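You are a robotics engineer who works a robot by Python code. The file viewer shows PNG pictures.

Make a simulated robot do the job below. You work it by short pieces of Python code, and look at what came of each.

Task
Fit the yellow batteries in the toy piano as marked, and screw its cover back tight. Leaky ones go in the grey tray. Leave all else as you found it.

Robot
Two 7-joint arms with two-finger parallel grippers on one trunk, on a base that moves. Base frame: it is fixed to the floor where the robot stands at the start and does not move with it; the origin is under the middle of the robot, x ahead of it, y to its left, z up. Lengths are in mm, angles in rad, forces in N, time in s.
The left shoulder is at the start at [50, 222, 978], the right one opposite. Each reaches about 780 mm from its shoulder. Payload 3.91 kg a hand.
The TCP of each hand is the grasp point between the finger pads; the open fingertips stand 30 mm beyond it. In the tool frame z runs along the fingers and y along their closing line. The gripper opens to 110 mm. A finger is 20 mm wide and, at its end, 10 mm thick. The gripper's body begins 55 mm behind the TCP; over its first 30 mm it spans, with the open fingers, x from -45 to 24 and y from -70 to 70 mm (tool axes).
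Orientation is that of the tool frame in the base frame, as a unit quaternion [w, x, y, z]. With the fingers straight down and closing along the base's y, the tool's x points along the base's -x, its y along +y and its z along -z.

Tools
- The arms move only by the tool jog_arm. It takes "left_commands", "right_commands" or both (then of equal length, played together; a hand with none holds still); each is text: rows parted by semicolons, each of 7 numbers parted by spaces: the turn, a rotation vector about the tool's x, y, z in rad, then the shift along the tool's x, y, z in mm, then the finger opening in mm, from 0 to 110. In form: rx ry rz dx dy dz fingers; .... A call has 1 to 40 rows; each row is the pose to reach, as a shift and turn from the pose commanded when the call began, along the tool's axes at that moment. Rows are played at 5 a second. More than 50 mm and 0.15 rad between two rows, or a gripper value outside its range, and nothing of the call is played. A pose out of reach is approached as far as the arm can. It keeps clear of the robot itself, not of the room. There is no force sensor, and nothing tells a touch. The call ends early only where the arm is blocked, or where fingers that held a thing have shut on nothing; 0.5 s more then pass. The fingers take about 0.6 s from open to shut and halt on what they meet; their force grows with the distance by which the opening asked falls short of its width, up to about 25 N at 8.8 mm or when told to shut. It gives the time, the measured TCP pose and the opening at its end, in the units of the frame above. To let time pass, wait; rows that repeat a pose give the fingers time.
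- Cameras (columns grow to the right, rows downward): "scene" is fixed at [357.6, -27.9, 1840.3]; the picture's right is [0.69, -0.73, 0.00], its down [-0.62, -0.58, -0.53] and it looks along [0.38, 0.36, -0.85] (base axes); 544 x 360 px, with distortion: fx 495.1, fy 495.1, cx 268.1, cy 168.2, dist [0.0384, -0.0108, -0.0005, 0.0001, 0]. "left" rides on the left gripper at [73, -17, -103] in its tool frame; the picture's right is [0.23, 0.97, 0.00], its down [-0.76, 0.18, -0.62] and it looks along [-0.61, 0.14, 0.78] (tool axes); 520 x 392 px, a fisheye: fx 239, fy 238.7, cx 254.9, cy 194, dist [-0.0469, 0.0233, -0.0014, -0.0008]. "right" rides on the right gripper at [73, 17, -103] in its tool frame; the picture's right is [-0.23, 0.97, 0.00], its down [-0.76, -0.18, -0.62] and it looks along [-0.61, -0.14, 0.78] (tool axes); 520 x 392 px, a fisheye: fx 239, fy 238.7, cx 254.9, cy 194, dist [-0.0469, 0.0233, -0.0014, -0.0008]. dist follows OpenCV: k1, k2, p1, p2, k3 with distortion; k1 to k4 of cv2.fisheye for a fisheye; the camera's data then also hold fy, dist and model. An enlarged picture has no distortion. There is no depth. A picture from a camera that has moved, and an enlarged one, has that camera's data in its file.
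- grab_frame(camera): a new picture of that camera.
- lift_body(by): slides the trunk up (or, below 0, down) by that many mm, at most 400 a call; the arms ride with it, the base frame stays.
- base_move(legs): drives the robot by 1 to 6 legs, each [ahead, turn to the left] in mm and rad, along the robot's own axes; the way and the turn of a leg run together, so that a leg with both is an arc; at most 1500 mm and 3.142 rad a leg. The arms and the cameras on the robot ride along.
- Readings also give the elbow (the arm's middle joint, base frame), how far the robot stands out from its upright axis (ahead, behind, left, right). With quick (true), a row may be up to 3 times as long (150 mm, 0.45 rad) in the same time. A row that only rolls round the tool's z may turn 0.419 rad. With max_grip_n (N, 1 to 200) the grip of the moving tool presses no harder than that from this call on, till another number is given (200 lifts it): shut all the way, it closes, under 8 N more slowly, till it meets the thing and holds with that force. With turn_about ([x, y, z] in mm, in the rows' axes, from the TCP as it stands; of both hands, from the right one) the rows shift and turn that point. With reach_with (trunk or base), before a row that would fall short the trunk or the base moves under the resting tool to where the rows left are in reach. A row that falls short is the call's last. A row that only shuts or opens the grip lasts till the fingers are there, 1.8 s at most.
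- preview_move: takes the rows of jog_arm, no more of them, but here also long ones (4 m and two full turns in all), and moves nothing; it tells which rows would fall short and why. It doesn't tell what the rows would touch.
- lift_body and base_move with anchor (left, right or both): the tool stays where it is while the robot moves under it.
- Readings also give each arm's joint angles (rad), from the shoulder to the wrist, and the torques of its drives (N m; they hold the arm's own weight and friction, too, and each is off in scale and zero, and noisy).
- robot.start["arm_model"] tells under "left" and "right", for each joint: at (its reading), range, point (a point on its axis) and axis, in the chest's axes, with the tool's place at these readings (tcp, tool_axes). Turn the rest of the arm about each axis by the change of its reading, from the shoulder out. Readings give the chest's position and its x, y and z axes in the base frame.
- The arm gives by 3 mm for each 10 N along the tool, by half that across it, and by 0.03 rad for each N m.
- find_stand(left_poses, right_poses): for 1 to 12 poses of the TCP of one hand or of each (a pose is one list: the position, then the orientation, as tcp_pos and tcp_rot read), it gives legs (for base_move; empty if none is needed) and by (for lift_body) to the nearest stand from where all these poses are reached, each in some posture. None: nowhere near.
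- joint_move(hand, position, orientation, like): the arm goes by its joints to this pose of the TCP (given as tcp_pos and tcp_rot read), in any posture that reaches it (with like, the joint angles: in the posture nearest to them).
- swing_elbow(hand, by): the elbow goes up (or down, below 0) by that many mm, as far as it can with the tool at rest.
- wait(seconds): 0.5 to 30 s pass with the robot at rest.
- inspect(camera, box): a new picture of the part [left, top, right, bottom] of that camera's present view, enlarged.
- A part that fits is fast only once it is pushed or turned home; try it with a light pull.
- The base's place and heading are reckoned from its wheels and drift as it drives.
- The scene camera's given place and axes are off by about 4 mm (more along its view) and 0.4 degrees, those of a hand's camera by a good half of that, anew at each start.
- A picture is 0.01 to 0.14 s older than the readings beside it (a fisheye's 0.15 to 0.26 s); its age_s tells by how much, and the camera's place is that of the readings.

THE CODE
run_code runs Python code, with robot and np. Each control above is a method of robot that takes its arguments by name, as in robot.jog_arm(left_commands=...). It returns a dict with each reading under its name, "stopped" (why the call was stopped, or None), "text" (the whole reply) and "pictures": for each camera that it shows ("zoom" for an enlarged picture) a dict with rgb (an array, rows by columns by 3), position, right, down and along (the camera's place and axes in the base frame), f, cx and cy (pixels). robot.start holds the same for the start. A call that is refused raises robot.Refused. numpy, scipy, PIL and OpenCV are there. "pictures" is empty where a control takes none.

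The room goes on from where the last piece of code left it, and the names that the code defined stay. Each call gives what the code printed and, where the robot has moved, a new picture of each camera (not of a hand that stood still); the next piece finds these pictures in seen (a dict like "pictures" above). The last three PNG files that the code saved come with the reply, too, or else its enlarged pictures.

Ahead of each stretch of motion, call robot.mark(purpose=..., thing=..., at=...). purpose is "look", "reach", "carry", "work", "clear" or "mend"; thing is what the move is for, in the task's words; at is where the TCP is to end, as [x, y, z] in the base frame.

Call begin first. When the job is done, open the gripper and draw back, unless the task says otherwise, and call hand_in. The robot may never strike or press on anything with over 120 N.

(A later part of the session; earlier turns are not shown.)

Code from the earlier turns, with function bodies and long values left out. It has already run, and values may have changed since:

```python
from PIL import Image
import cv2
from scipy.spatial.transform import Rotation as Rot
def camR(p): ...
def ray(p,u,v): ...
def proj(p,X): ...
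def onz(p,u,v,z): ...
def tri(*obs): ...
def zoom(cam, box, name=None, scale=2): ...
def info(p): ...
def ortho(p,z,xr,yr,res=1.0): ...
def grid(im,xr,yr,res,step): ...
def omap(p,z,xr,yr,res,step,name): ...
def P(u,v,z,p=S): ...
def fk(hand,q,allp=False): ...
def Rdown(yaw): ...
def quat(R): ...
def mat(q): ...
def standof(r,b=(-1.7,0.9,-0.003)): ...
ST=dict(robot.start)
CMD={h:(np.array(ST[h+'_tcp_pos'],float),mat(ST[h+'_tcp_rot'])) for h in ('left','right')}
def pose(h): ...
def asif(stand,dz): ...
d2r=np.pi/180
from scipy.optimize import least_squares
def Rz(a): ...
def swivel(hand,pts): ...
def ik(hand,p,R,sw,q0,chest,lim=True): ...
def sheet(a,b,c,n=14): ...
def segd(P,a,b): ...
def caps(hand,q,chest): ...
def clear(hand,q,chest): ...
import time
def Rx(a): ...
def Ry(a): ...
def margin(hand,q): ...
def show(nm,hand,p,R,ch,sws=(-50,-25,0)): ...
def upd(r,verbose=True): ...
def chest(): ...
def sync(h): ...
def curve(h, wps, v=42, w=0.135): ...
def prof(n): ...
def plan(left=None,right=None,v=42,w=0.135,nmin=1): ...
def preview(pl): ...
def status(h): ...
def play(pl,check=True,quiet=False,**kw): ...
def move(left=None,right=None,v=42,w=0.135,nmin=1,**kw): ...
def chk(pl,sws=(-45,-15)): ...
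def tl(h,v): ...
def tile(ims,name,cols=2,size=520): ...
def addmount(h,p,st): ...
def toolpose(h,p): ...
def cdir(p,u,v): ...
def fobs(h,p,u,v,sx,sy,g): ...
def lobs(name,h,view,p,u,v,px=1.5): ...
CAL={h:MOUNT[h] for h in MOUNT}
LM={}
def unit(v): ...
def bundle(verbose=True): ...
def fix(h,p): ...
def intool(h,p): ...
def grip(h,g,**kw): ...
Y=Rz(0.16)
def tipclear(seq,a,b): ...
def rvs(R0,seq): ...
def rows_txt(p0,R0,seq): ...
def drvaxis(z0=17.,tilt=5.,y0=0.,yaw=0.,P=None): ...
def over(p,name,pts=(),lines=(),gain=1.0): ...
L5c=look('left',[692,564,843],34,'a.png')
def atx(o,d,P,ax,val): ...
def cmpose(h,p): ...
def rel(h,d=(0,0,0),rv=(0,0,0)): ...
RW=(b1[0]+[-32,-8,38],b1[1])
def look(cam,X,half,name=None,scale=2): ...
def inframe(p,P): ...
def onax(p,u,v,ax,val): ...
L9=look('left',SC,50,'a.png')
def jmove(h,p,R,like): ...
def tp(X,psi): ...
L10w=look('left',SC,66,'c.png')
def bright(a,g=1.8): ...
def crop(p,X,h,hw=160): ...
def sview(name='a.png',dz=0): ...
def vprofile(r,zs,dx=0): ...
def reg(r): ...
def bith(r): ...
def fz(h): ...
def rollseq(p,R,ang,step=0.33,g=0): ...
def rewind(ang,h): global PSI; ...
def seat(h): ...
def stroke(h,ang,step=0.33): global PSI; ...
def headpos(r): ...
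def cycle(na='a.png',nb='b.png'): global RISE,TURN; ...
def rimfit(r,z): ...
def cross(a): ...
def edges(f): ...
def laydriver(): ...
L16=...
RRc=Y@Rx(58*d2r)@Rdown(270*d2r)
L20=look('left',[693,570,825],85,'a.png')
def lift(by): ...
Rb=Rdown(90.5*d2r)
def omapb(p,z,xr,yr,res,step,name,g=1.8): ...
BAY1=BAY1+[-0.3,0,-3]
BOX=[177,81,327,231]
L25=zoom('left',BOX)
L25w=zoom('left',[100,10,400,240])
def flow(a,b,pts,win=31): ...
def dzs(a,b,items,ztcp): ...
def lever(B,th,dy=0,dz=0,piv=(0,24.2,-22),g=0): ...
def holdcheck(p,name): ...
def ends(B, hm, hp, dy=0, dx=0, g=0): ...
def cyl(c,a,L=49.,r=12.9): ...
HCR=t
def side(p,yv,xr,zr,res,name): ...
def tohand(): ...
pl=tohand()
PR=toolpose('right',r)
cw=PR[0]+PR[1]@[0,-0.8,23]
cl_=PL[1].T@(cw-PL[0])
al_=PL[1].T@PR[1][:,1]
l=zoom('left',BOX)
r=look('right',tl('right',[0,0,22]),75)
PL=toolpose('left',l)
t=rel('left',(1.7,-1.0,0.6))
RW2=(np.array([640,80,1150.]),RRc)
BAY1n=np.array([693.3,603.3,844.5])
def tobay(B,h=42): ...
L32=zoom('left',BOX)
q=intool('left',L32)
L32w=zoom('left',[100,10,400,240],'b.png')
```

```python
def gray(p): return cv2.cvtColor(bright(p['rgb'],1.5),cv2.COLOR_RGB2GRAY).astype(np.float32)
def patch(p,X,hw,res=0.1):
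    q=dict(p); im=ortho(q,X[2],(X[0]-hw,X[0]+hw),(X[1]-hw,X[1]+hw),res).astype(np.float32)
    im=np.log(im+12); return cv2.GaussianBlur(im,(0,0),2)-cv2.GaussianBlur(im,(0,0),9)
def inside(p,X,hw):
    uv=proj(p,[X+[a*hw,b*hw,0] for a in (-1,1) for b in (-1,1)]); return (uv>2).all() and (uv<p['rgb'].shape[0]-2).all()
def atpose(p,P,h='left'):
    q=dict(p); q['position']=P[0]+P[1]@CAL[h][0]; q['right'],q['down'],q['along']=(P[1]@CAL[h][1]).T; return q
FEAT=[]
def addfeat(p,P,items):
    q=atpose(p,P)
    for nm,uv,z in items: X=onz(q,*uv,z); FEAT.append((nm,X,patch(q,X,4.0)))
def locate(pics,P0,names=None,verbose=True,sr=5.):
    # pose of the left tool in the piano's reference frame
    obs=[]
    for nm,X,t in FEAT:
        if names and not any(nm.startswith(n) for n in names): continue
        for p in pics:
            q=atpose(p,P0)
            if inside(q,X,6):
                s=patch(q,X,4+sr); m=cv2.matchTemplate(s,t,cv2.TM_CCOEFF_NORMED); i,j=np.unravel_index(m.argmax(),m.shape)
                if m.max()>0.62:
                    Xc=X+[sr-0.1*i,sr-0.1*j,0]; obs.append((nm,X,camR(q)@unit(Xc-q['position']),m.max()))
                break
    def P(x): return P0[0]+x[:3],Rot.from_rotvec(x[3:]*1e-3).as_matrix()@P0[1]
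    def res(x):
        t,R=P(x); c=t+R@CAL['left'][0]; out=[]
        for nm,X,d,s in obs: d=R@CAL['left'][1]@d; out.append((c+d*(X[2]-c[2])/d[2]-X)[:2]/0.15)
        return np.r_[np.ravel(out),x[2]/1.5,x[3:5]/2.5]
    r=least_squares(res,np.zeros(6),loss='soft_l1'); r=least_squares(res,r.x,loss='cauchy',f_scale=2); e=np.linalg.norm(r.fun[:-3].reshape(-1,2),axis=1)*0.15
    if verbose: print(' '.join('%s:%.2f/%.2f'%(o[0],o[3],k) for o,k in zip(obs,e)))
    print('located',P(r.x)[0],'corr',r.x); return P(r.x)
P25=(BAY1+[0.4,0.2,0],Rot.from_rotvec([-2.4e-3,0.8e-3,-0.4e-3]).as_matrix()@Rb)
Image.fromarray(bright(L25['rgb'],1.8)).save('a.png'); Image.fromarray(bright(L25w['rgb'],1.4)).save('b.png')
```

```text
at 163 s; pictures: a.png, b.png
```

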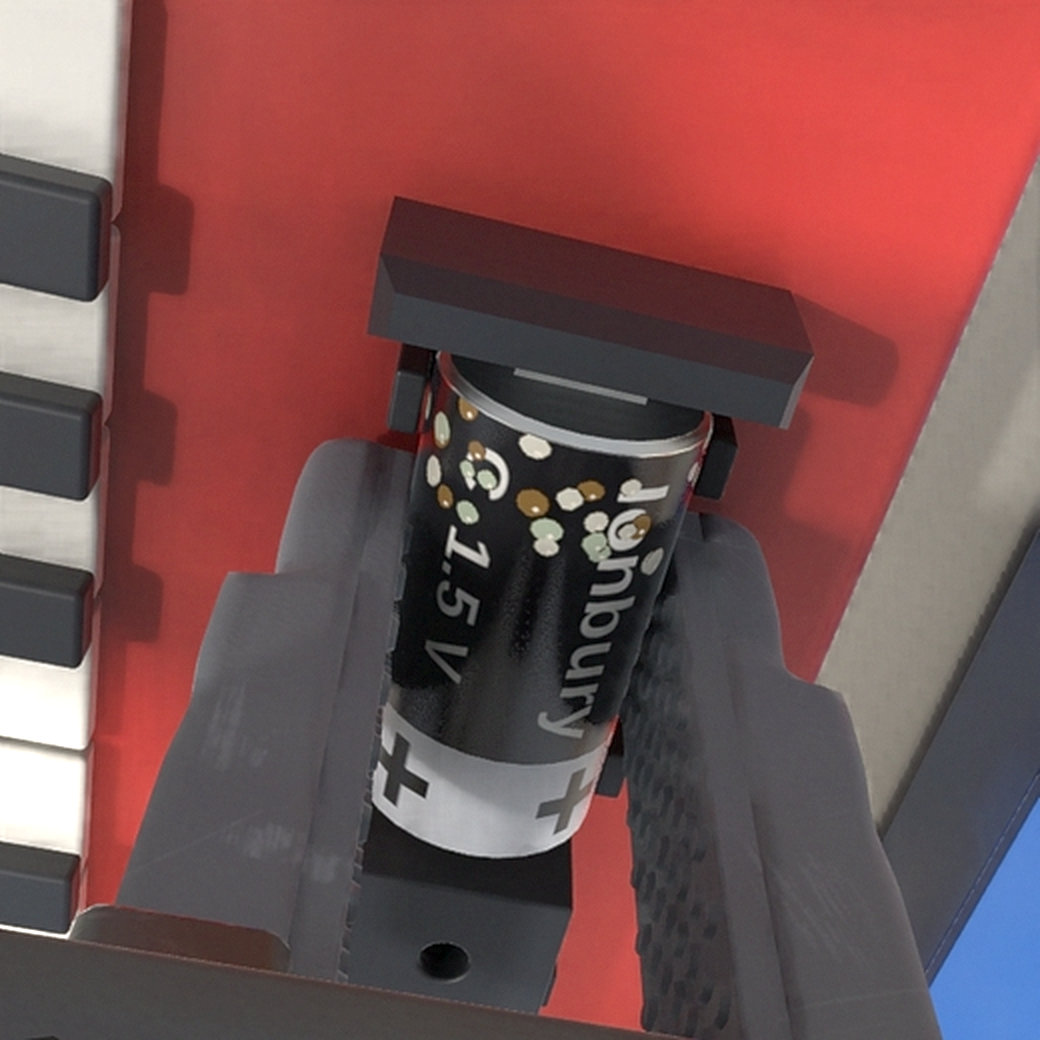

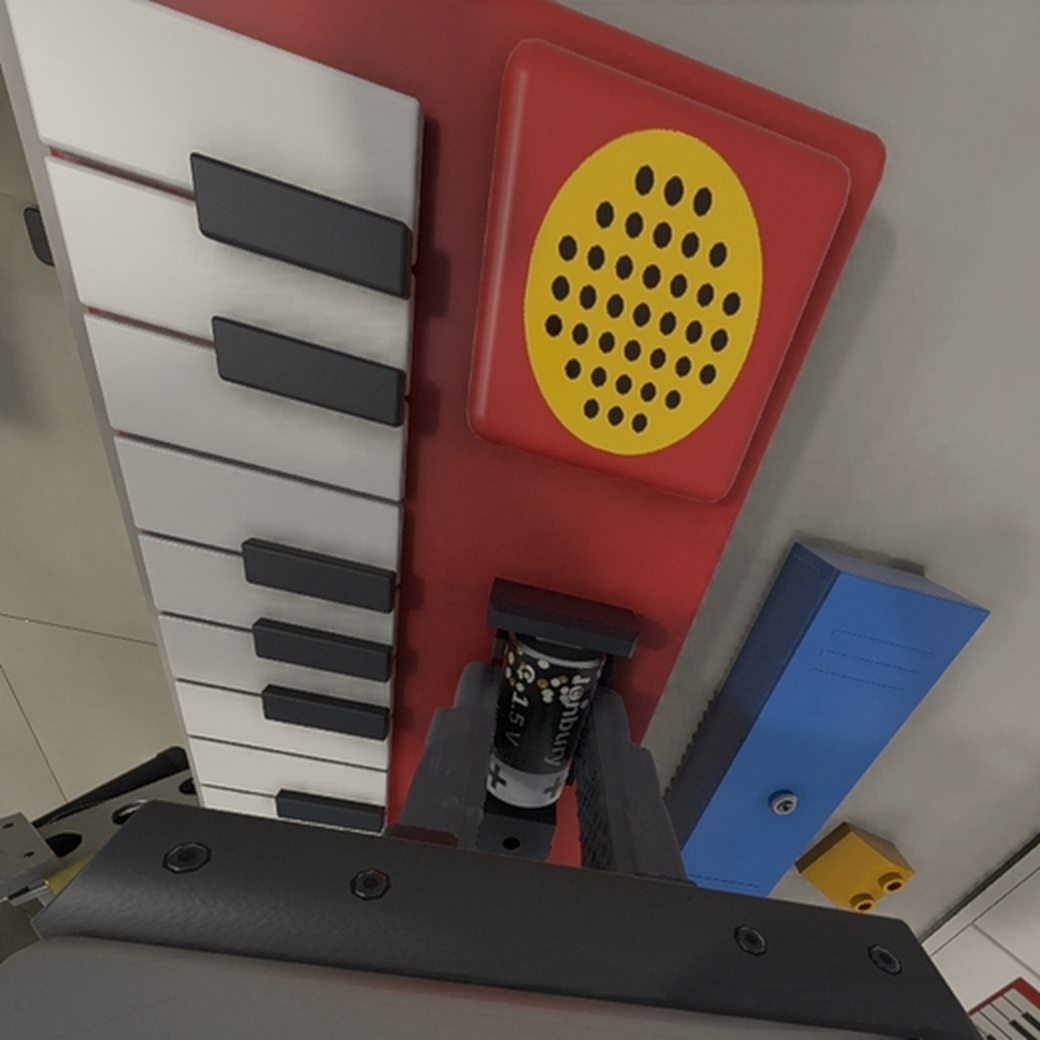

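```python
a25=atpose(L25w,P25); f20=fix('left',L20); f5=fix('left',L5c); f9=fix('left',L9)
for a,b,c,d in zip([(591,409),(615,416),(640,423)],[(641,13),(677,20),(712,32)],[(683,669),(679,689),(675,708)],[(751,71),(768,91),(784,111)]): print(tri((a25,*a),(f20,*b),(f5,*c),(f9,*d)))
print('white key gap', tri((a25,402,500),(f20,447,177),(f5,790,506),(f9,515,99)))
print('black key', tri((a25,250,541),(f20,238,228),(f5,919,399),(f9,348,48)))
def mkfeat(zs,zw,zb):
    FEAT.clear()
    addfeat(L25w,P25,[('spk%d'%i,uv,zs) for i,uv in enumerate([(585,420),(644,435),(545,328),(742,303),(640,160),(712,185),(560,240),(716,382)])])
    addfeat(L25w,P25,[('wk%d'%i,uv,zw) for i,uv in enumerate([(400,500),(386,770),(412,104),(122,434),(143,533),(192,736)])])
    addfeat(L25,P25,[('wall0',(385,325),827),('wall1',(778,410),827),('wall2',(388,262),826),('wall3',(800,356),826),('hole',(444,960),837)])
```

```text
(array([689.8 , 675.15, 822.34]), [3.13, 1.79, 8.6, 3.93])
(array([694.86, 675.5 , 825.19]), [3.4, 0.44, 7.6, 3.81])
(array([699.76, 675.59, 828.14]), [3.55, 0.9, 6.86, 4.06])
white key gap (array([648.77, 648.03, 813.42]), [0.73, 1.18, 1.17, 1.11])
black key (array([613.65, 632.01, 817.77]), [1.16, 1.32, 0.88, 1.58])
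at 163 s; pictures: none, as the robot has not moved
```

```python
for i,(a,b,c,d) in enumerate(zip([(591,409),(615,416),(640,423)],[(641,13),(677,20),(712,32)],[(729,651),(706,660),(683,669)],[(751,71),(768,91),(784,111)])):
    for v,p,uv in (('L25',L25w,a),('L20',L20,b),('L5',L5c,c),('L9',L9,d)): lobs('spk%d'%i,'left',v,p,*uv)
for v,p,uv in (('L25',L25w,(402,500)),('L20',L20,(447,177)),('L5',L5c,(790,506)),('L9',L9,(515,99)),('L10',L10w,(316,101)),('L16',L16,(344,22))): lobs('wgap','left',v,p,*uv,px=3)
for nm,uv in (('hole2',(444,960)),('wall',(381,253)),('plate',(645,403)),('sp1',(532,502)),('sp3',(535,446))): lobs(nm,'left','L25',L25,*uv)
bundle(False); print({k:v for k,v in LM.items() if k[:2] in('ho','wa','pl','sc','sp','wg')})
a25=atpose(L25,P25); print([onz(a25,*uv,LM[k][2])-LM[k] for k,uv in (('hole2',(444,960)),('wall',(381,253)),('plate',(645,403)))], onz(atpose(L25w,P25),615,416,LM['spk1'][2])-LM['spk1'])
```

```text
left [ 0.94  1.94 -1.5   0.03  2.04 -0.83] sd [0.42 0.19 0.59 0.95 1.3  1.1 ]
right [-2.96  0.32  0.78  0.82 -4.07  2.22] sd [0.44 0.2  0.58 1.03 1.49 1.2 ]
grip [  9.58   0.72  29.97  23.37 -64.32  24.96  45.48]
rms [0.81, 0.93, 0.46, 0.37]
{'hole': array([ 782.59, -259.41,  809.66]), 'screw': array([692.88, 566.05, 843.45]), 'hole2': array([692.57, 565.91, 837.24]), 'plate': array([698.05, 627.51, 825.42]), 'plus': array([701.32, 585.97, 831.66]), 'wall': array([672.49, 632.92, 819.46]), 'wall2': array([710.04, 635.06, 831.07]), 'sp1': array([689.35, 620.24, 835.04]), 'sp2': array([701.99, 614.61, 830.66]), 'sp3': array([688.3, 625.5, 835.4]), 'sp4': array([691.49, 616.53, 835.45]), 'spk0': array([686.33, 675.62, 819.46]), 'spk1': array([691.66, 675.93, 819.09]), 'spk2': array([697.04, 675.96, 819.04]), 'wgap': array([648.14, 647.59, 813.05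])}
[array([0.48, 0.78, 0.  ]), array([0.72, 0.51, 0.  ]), array([0.52, 0.46, 0.  ])] [0.5  0.05 0.  ]
at 163 s; pictures: none, as the robot has not moved
```

```python
def mkfeat():
    FEAT.clear()
    addfeat(L25w,P25,[('spk%d'%i,uv,819.2) for i,uv in enumerate([(585,420),(644,435),(545,328),(742,303),(640,160),(712,185),(560,240),(716,382)])])
    addfeat(L25w,P25,[('wk%d'%i,uv,813) for i,uv in enumerate([(400,500),(386,770),(412,104),(122,434),(143,533),(192,736)])])
    addfeat(L25,P25,[('wall2',(383,255),819.5),('wall3',(806,354),819.5),('hole',(444,960),837.2)])
mkfeat()
def guess(p): 
    t,R=toolpose('left',p); t2,R2=pose('left'); return (t+t2)/2,Rot.from_matrix([R,R2]).mean().as_matrix()
def delta(P,Pref): return Pref[0]-P[0],1e3*Rot.from_matrix(Pref[1]@P[1].T).as_rotvec()
P32=locate([L32,L32w],guess(L32)); print(delta(P32,P25))
a=atpose(L32,P32); b=atpose(L25,P25)
print('wall top',tri((a,449,178),(b,391,339)),tri((a,765,254),(b,781,424)),'plate',tri((a,658,235),(b,645,403)),'foot',tri((a,451,72),(b,395,197)))
```

```text
spk0:0.93/0.05 spk1:0.95/0.04 spk2:0.95/0.02 spk3:0.95/0.03 spk4:0.95/0.05 spk5:0.95/0.08 spk6:0.95/0.02 spk7:0.94/0.01 wk0:0.90/0.10 wk1:0.93/0.19 wk2:0.97/0.07 wk3:0.96/0.01 wk4:0.97/0.03 wk5:0.97/0.14 wall2:0.75/0.85 wall3:0.67/0.78
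located [690.03 600.15 882.77] corr [-2.5  -1.22  1.75  1.17 -1.82  0.07]
(array([  2.77,   3.55, -38.27]), array([-5.96,  1.8 ,  1.77]))
wall top (array([675.39, 629.  , 826.9 ]), [0.1, 0.1]) (array([710.68, 629.16, 826.11]), [0.21, 0.21]) plate (array([698.44, 628.38, 826.4 ]), [0.04, 0.04]) foot (array([673.35, 635.46, 809.86]), [0.05, 0.05])
at 163 s; pictures: none, as the robot has not moved
```

```python
def corr(P,Pref,h,off=(0,0,0),k=0.7):
    d,rv=delta(P,Pref); rv=rv*[k,k,1]
    return CMD['left'][0]+d+off+[0,0,h],Rot.from_rotvec(rv*1e-3).as_matrix()@CMD['left'][1]
def shot(name='a.png',names=None,P0=None):
    time.sleep(0.5); a=zoom('left',BOX); b=zoom('left',[100,10,400,240]); Image.fromarray(bright(a['rgb'],1.8)).save(name)
    g=guess(a); P=locate([a,b],P0 or (g[0]+OFF,g[1]),names,verbose=False); return a,b,P
OFF=np.array([-2.5,-1.2,1.7]); o1=np.array([0,0.5,0])
t=corr(P32,P25,27,o1)
robot.mark(purpose="carry",thing="yellow battery",at=(t[0]-[0,0,27]).tolist())
move(left=[(*t,0)],v=8)
a,b,P=shot(); print(delta(P,P25),fz('left'))
```

```text
left t 164.0 p [694.9 607.2 868.6] err [-1.17 -0.15 -0.63] rot err mrad [-1.5 -4.1  3.7] grip 24.3 q [-0.92  2.    0.54  1.6   1.84 -1.15 -1.45] sw 28 tq [9.78, 6.16, 5.61, -0.84, 0.11, 0.11, 0.09] chest z 1102.7
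located [693.01 605.99 869.91] corr [ 0.54  0.31 -1.13  3.91 -0.49 -6.63]
(array([ -0.21,  -2.29, -25.41]), array([-2.  ,  4.9 ,  0.33])) 25.4
at 164 s; pictures: scene, left, a.png
```

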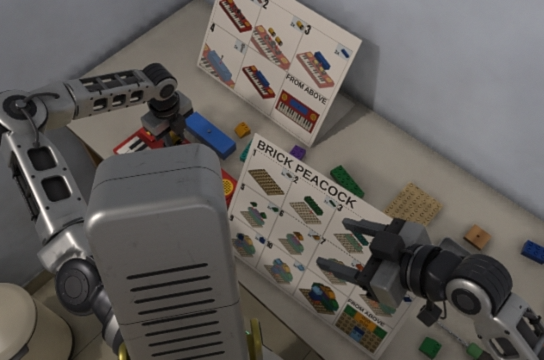

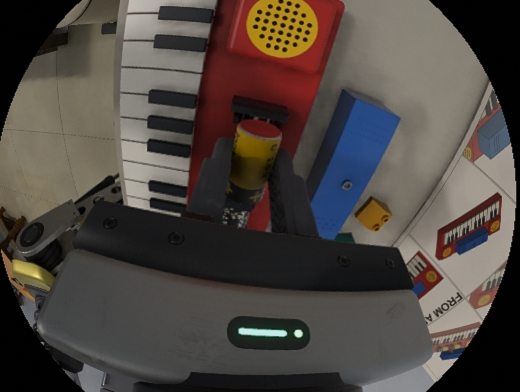

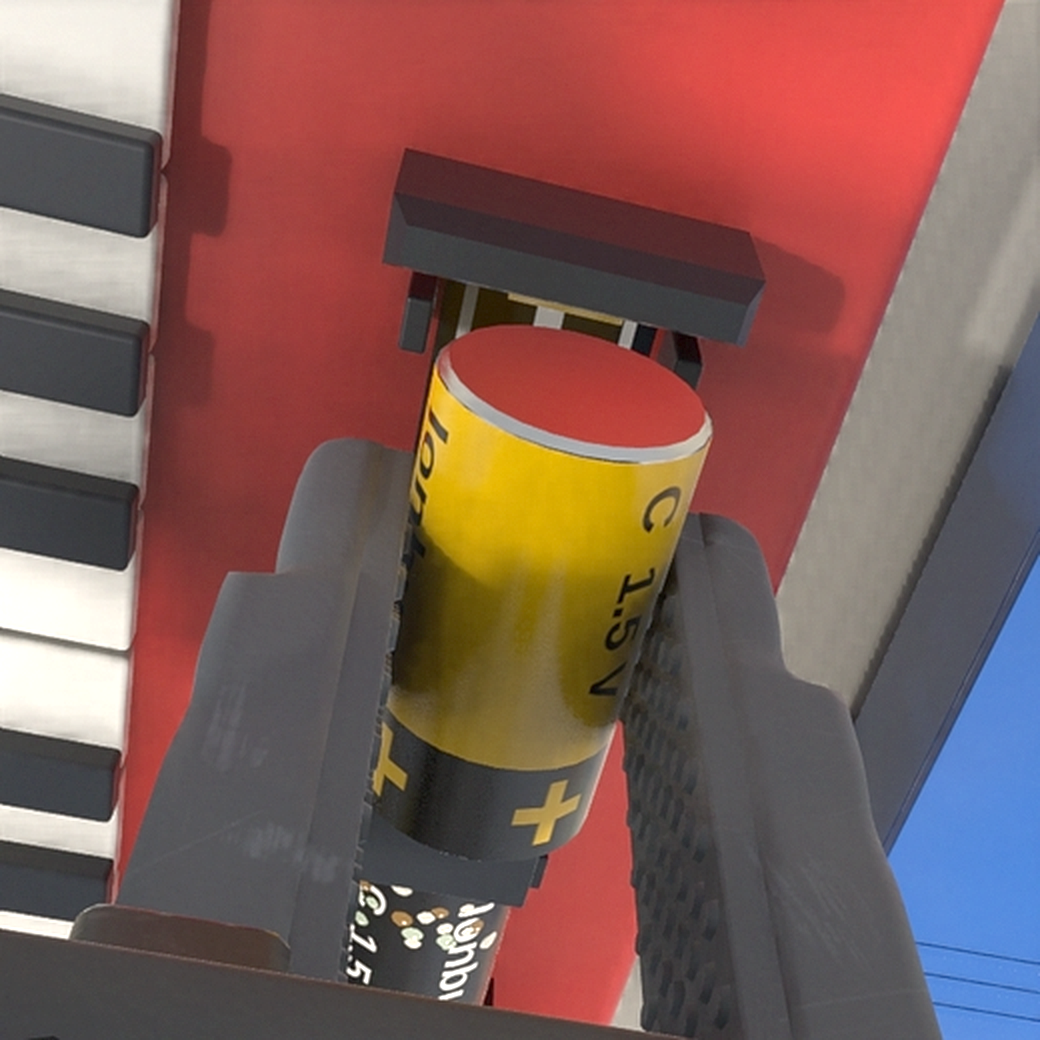

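```python
t=corr(P,P25,19.5,o1,k=0.4)
robot.mark(purpose="carry",thing="yellow battery",at=(t[0]-[0,0,19.5]).tolist())
move(left=[(*t,0)],v=6)
a,b,P=shot(); print(delta(P,P25),fz('left'))
```

```text
left t 164.7 p [694.9 607.2 864.5] err [-0.96  1.64  1.18] rot err mrad [ 3.6 -4.6  0.5] grip 24.3 q [-0.92  2.02  0.5   1.6   1.86 -1.11 -1.45] sw 30 tq [9.64, 6.53, 5.1, -1.09, 0.09, 0.04, 0.02] chest z 1103.4
located [694.05 604.78 865.34] corr [ 1.68 -0.44 -0.07  0.02 -1.09  1.48]
(array([ -1.25,  -1.08, -20.84]), array([-1.94,  3.76, -4.39])) 25.0
at 165 s; pictures: scene, left, a.png
```

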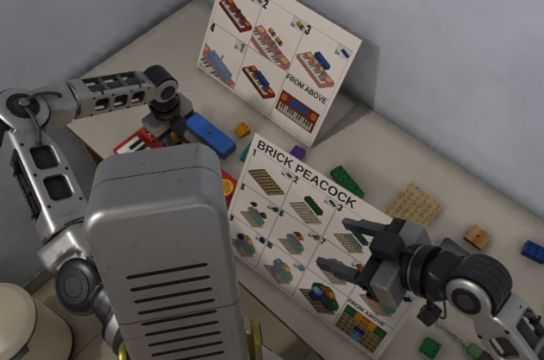

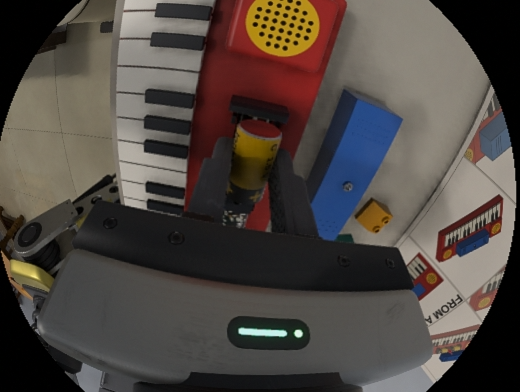

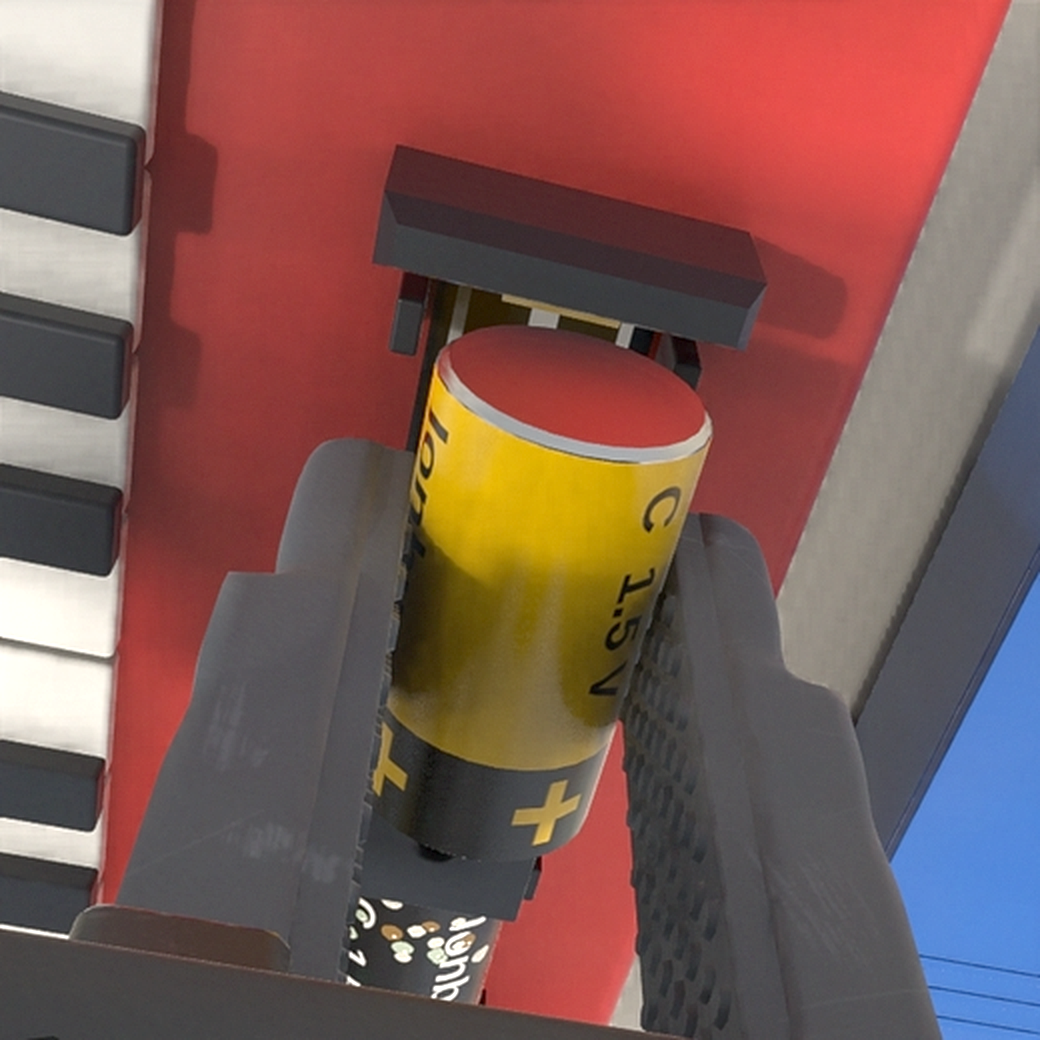

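```python
p,R=CMD['left']; R=Rz(-0.002)@R; p=p+[-0.9,-0.3,0]
robot.mark(purpose="carry",thing="yellow battery",at=(p-[0,0,20]).tolist())
play({'left':[(p-[0,0,h],R,0) for h in (1,3,6,9,11.5)]})
a,b,P=shot(); print(delta(P,P25),fz('left'))
```

```text
left t 166.0 p [695.1 604.5 851.8] err [ 0.14 -0.76 -0.02] rot err mrad [ 0.7 -4.6  2.5] grip 24.3 q [-0.95  2.03  0.5   1.59  1.86 -1.08 -1.46] sw 31 tq [8.79, 5.77, 4.31, -2.49, -0.79, 0.24, 0.07] chest z 1103.3
located [694.1  604.48 854.08] corr [ 1.59  1.26 -0.18  0.46 -1.06  1.07]
(array([-1.3 , -0.78, -9.58]), array([ 1.85,  3.8 , -3.72])) 23.0
at 166 s; pictures: scene, left, a.png
```

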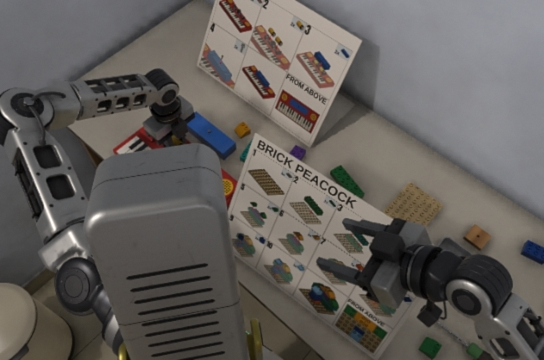

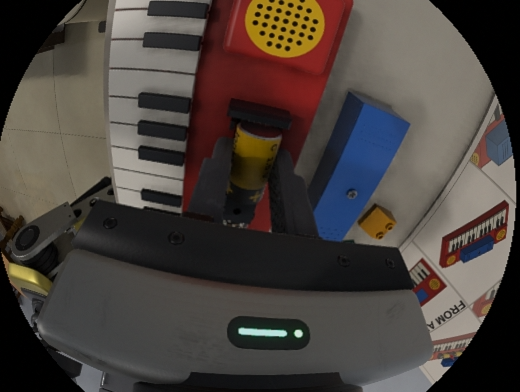

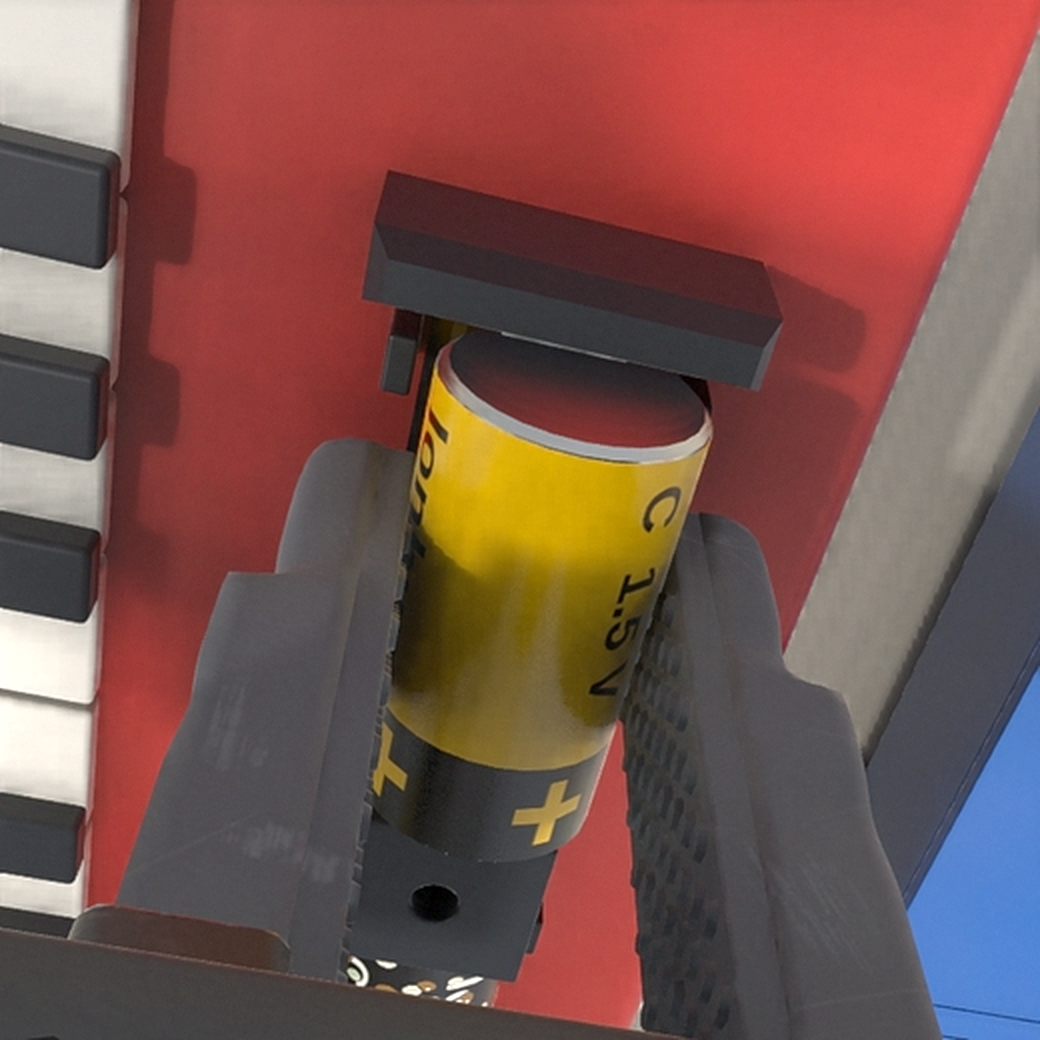

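```python
p,R=CMD['left']; p=p+[-1.0,0,0]; SEAT1=p-[0,0,9.6]
robot.mark(purpose="work",thing="yellow battery",at=SEAT1.tolist())
play({'left':[(p-[0,0,h],R,0) for h in (1.5,4,7,10,12.5,14.5)]})
a,b,P=shot(); print(delta(P,P25),fz('left'))
```

```text
left t 167.5 p [695.5 605.6 842.3] err [1.54 0.34 4.98] rot err mrad [-2.1 -4.7  2.5] grip 24.3 q [-0.95  2.07  0.44  1.58  1.91 -1.02 -1.47] sw 35 tq [6.97, 5.14, 2.62, -1.67, -0.56, 0.8, 0.06] chest z 1103.0
located [693.01 604.04 843.14] corr [ 0.87 -0.25 -1.56  0.55 -0.65  1.48]
(array([-0.21, -0.34,  1.36]), array([ 3.67,  3.19, -4.74])) 17.8
at 167 s; pictures: scene, left, a.png
```

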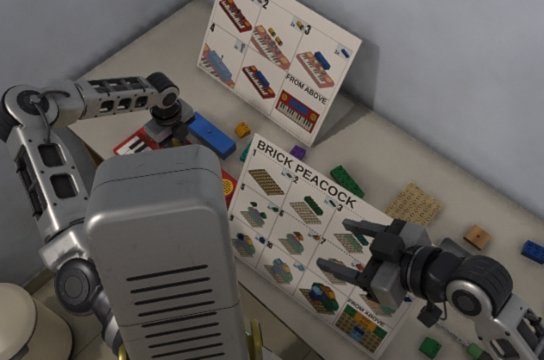

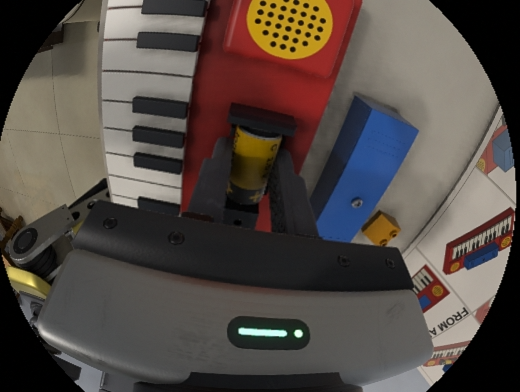

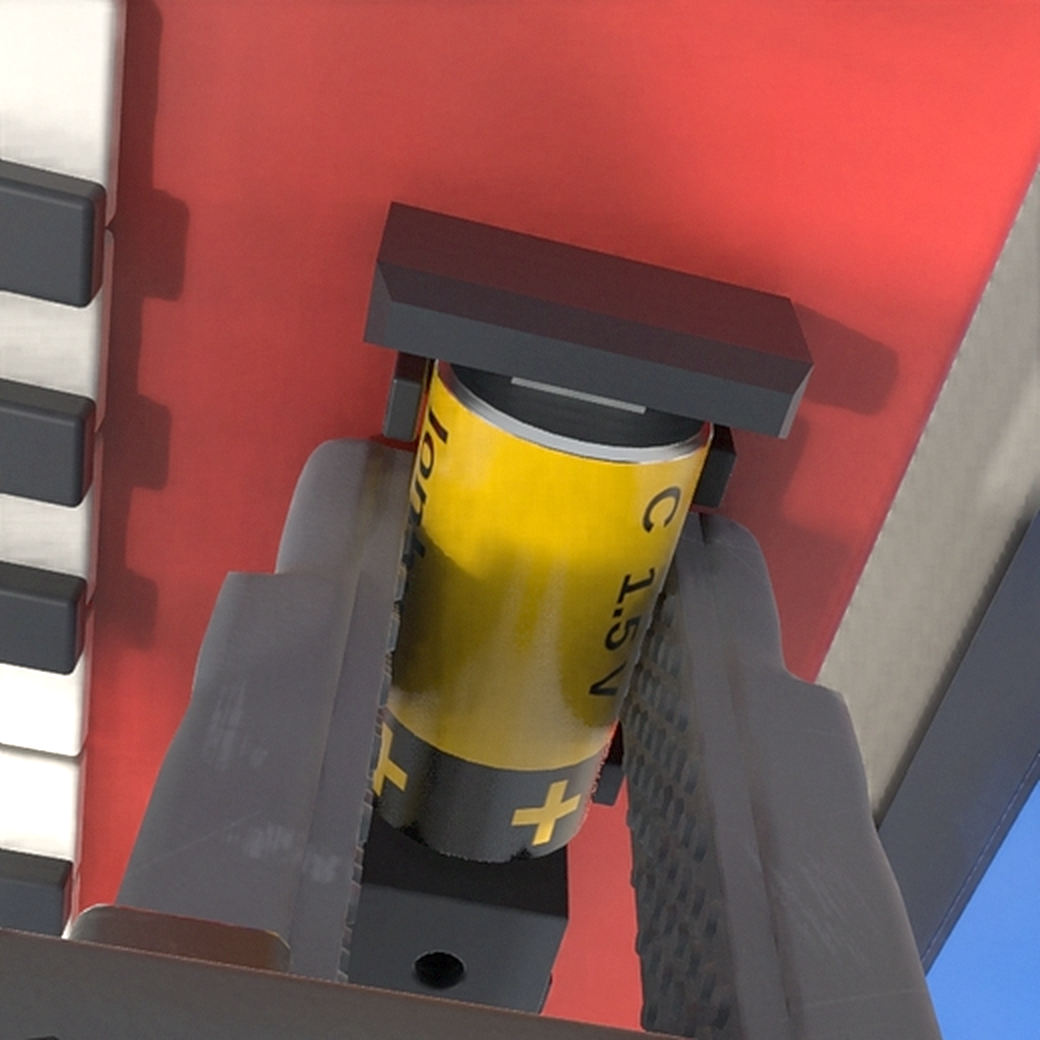

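```python
p,R=CMD['left']; zs=SEAT1[2]-1.0
robot.mark(purpose="work",thing="yellow battery",at=SEAT1.tolist())
play({'left':[(np.r_[p[:2],zs+h],R,0) for h in (-5.5,-6.5,-4,0,2.5,4)]})
a,b,P=shot(); print(delta(P,P25),fz('left'))
```

```text
left t 169.0 p [696.1 605.2 842.5] err [ 2.14 -0.06 -2.72] rot err mrad [ 2.1 -3.2  2.5] grip 24.3 q [-0.94  2.07  0.44  1.58  1.9  -1.03 -1.47] sw 35 tq [11.74, 5.81, 5.61, -2.09, -0.39, 0.16, 0.06] chest z 1104.1
located [693.1  603.97 843.22] corr [ 0.39 -0.28 -1.62 -2.7   1.38  1.09]
(array([-0.3 , -0.27,  1.28]), array([ 2.86, -0.45, -5.27])) 29.5
at 169 s; pictures: scene, a.png
```

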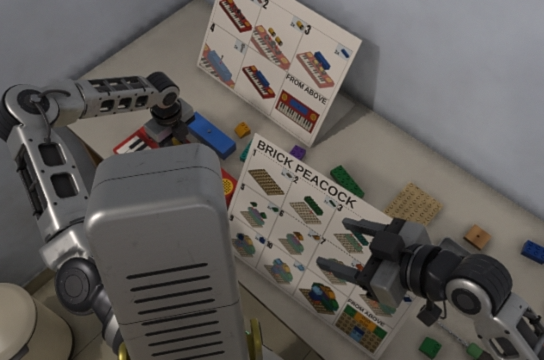

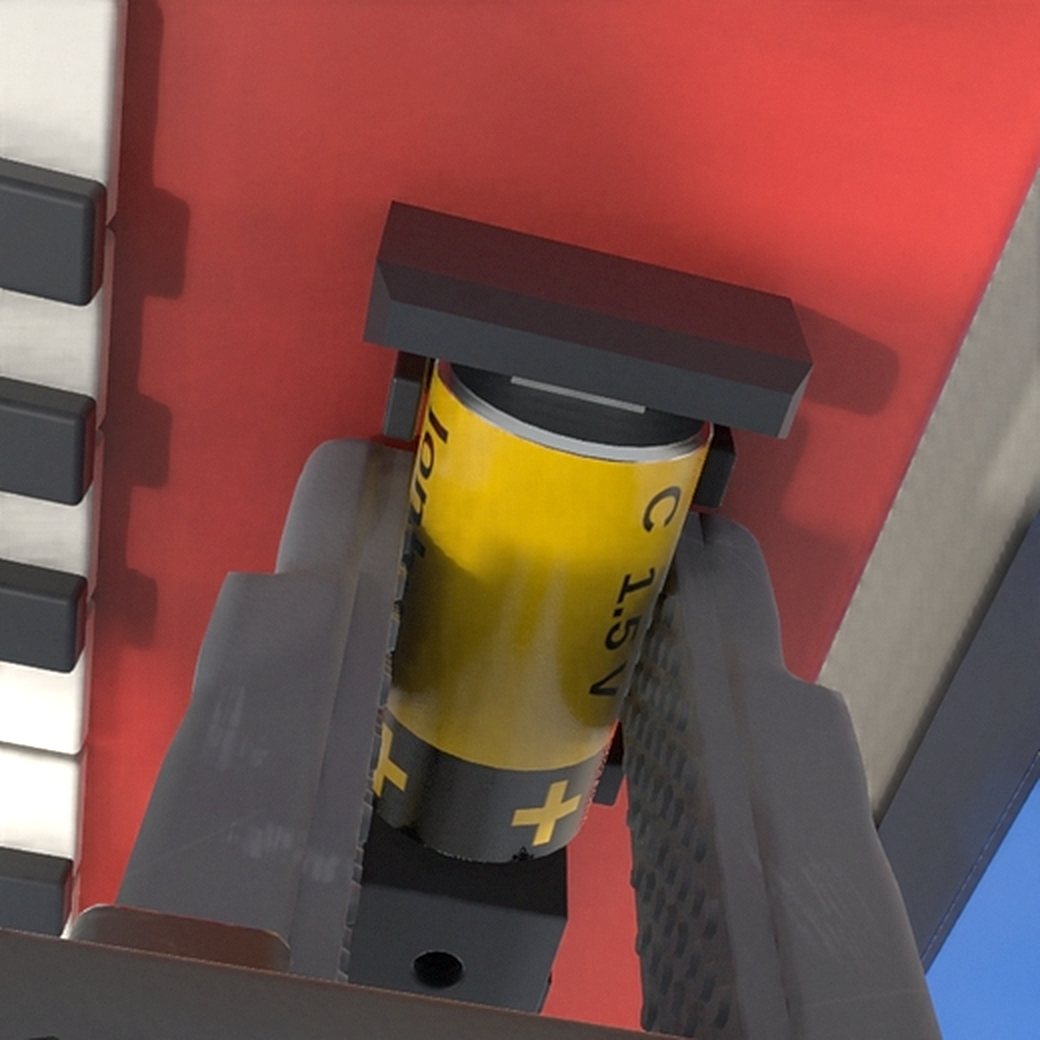

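```python
p,R=CMD['left']
robot.mark(purpose="clear",thing="yellow battery",at=[p[0],p[1],875])
play({'left':[(np.r_[p[:2],zs+1],R,0),(np.r_[p[:2],zs+1],R,40)]},quiet=True)
BAY2=np.array([695.4,529.8,843.5])
robot.mark(purpose="reach",thing="leaky battery",at=BAY2.tolist())
move(left=[([p[0]+1,p[1],868],Rb,40),([695,585,879],Rb,40),([695.3,545,879],Rb,40),(BAY2+[0,0,28],Rb,40)],v=20)
a,b,P=shot(); L33=a; L33w=b; P33=P; cmpose('left',a)
omapb(atpose(a,P),822.5,(665,722),(485,635),0.14,10,'b.png')
```

```text
left t 171.8 p [697.1 529.6 869.3] err [ 1.7 -0.2 -2.2] rot err mrad [-1.4 -1.4  2.6] grip 40.5 q [-0.85  2.15  0.45  1.8   1.87 -1.04 -1.21] sw 34 tq [9.95, 4.58, 4.88, -1.02, 0.1, -0.11, 0.01] chest z 1104.2
located [694.27 529.55 870.23] corr [-0.29  1.27 -1.09 -0.21 -0.29  4.57]
left cam [ 1.61 -0.44 -1.57] [-1.5 -1.5  3. ] read [ 1.7 -0.2 -2.2] [-1.4 -1.4  2.6] fk [ 2.01 -0.14 -0.79] [-2.1  0.6  1.9]
at 172 s; pictures: scene, left, a.png, b.png
```

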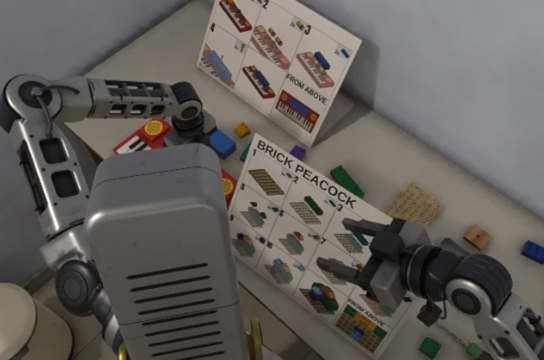

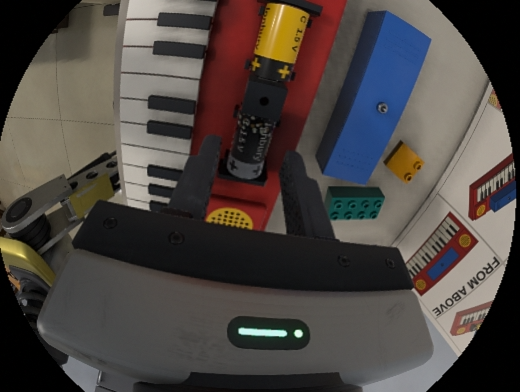

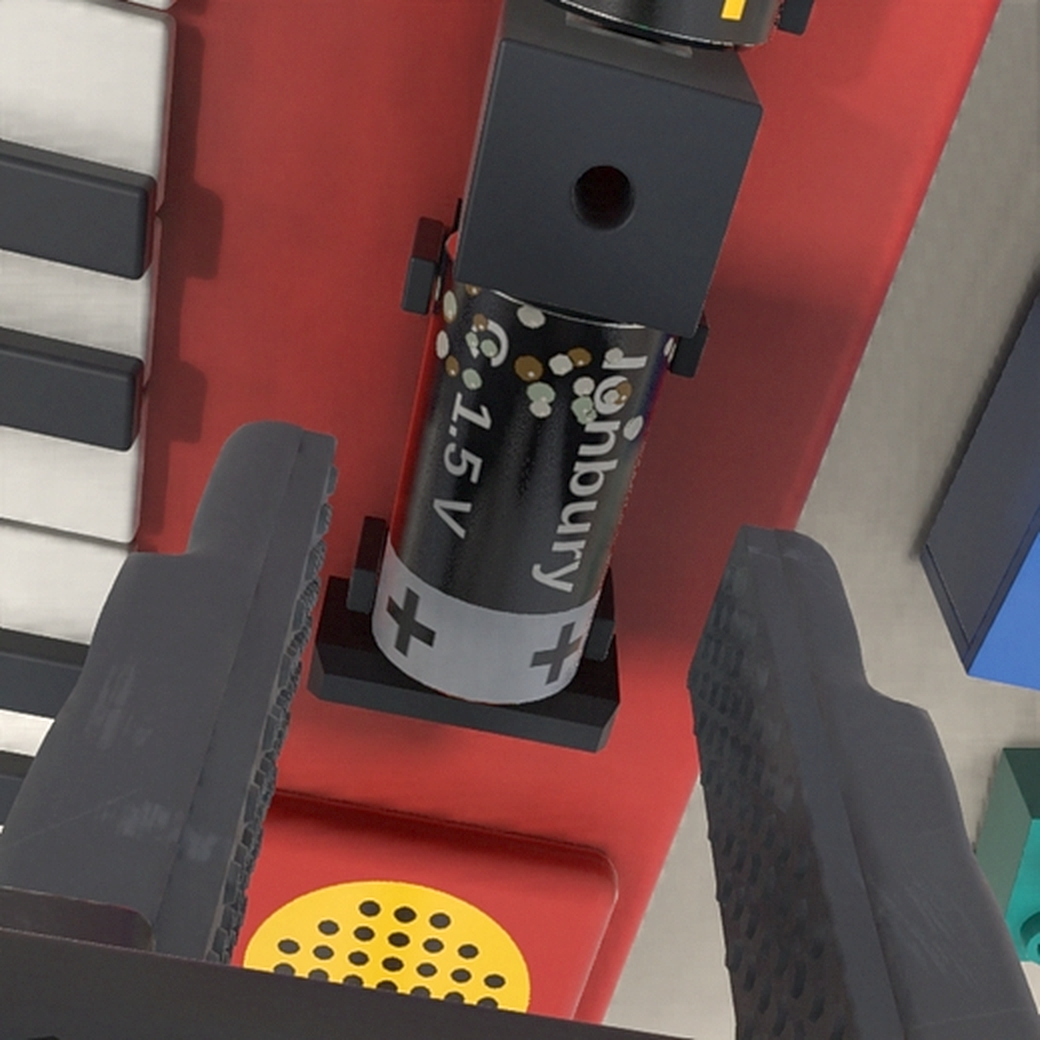

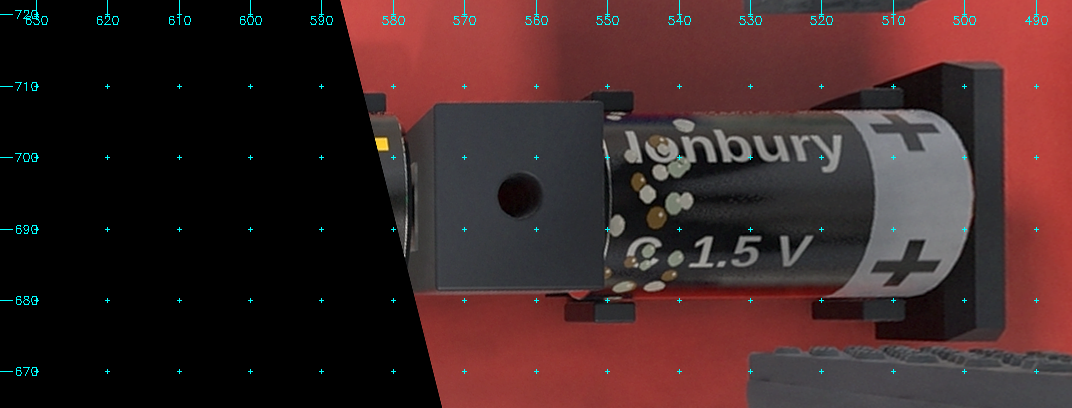

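```python
sh=onz(atpose(L33,P33),528,368,835)-onz(atpose(L25,P25),532,502,835); sh2=onz(atpose(L33,P33),560,652,831.6)-onz(atpose(L25,P25),564,803,831.6); print(sh,sh2)
Pt=(P25[0]+(sh+sh2)/2,P25[1]); t=corr(P33,Pt,0,k=0.0); BAY2=t[0]; Rb=t[1]; print(BAY2)
robot.mark(purpose="reach",thing="leaky battery",at=BAY2.tolist())
pl=plan(left=[(*t,38)],v=12); pl['left']+=[(*t,32)]; play(pl,quiet=True); grip('left',0)
L34,L34w,P34=shot(); print(delta(P34,Pt),fz('left')); Image.fromarray(bright(L34w['rgb'],1.4)).save('b.png')
```

```text
[  0.5 -72.8   0. ] [  1.02 -72.24   0.  ]
[694.7  531.43 845.77]
left t 173.8 p [695.3 532.2 843.2] err [ 0.6   0.77 -2.57] rot err mrad [-2.8  2.8  1.9] grip 24.7 q [-0.93  2.16  0.45  1.78  1.85 -0.98 -1.22] sw 36 tq [9.99, 4.84, 5.4, -0.53, 0.21, 0.46, 0.07] chest z 1104.2
located [693.47 531.03 845.09] corr [ 0.3  -0.46 -0.95 -0.28 -0.16  1.32]
(array([ 0.09,  0.15, -0.59]), array([ 0.8 , -1.68,  3.46])) 26.2
at 174 s; pictures: scene, left, a.png, b.png
```

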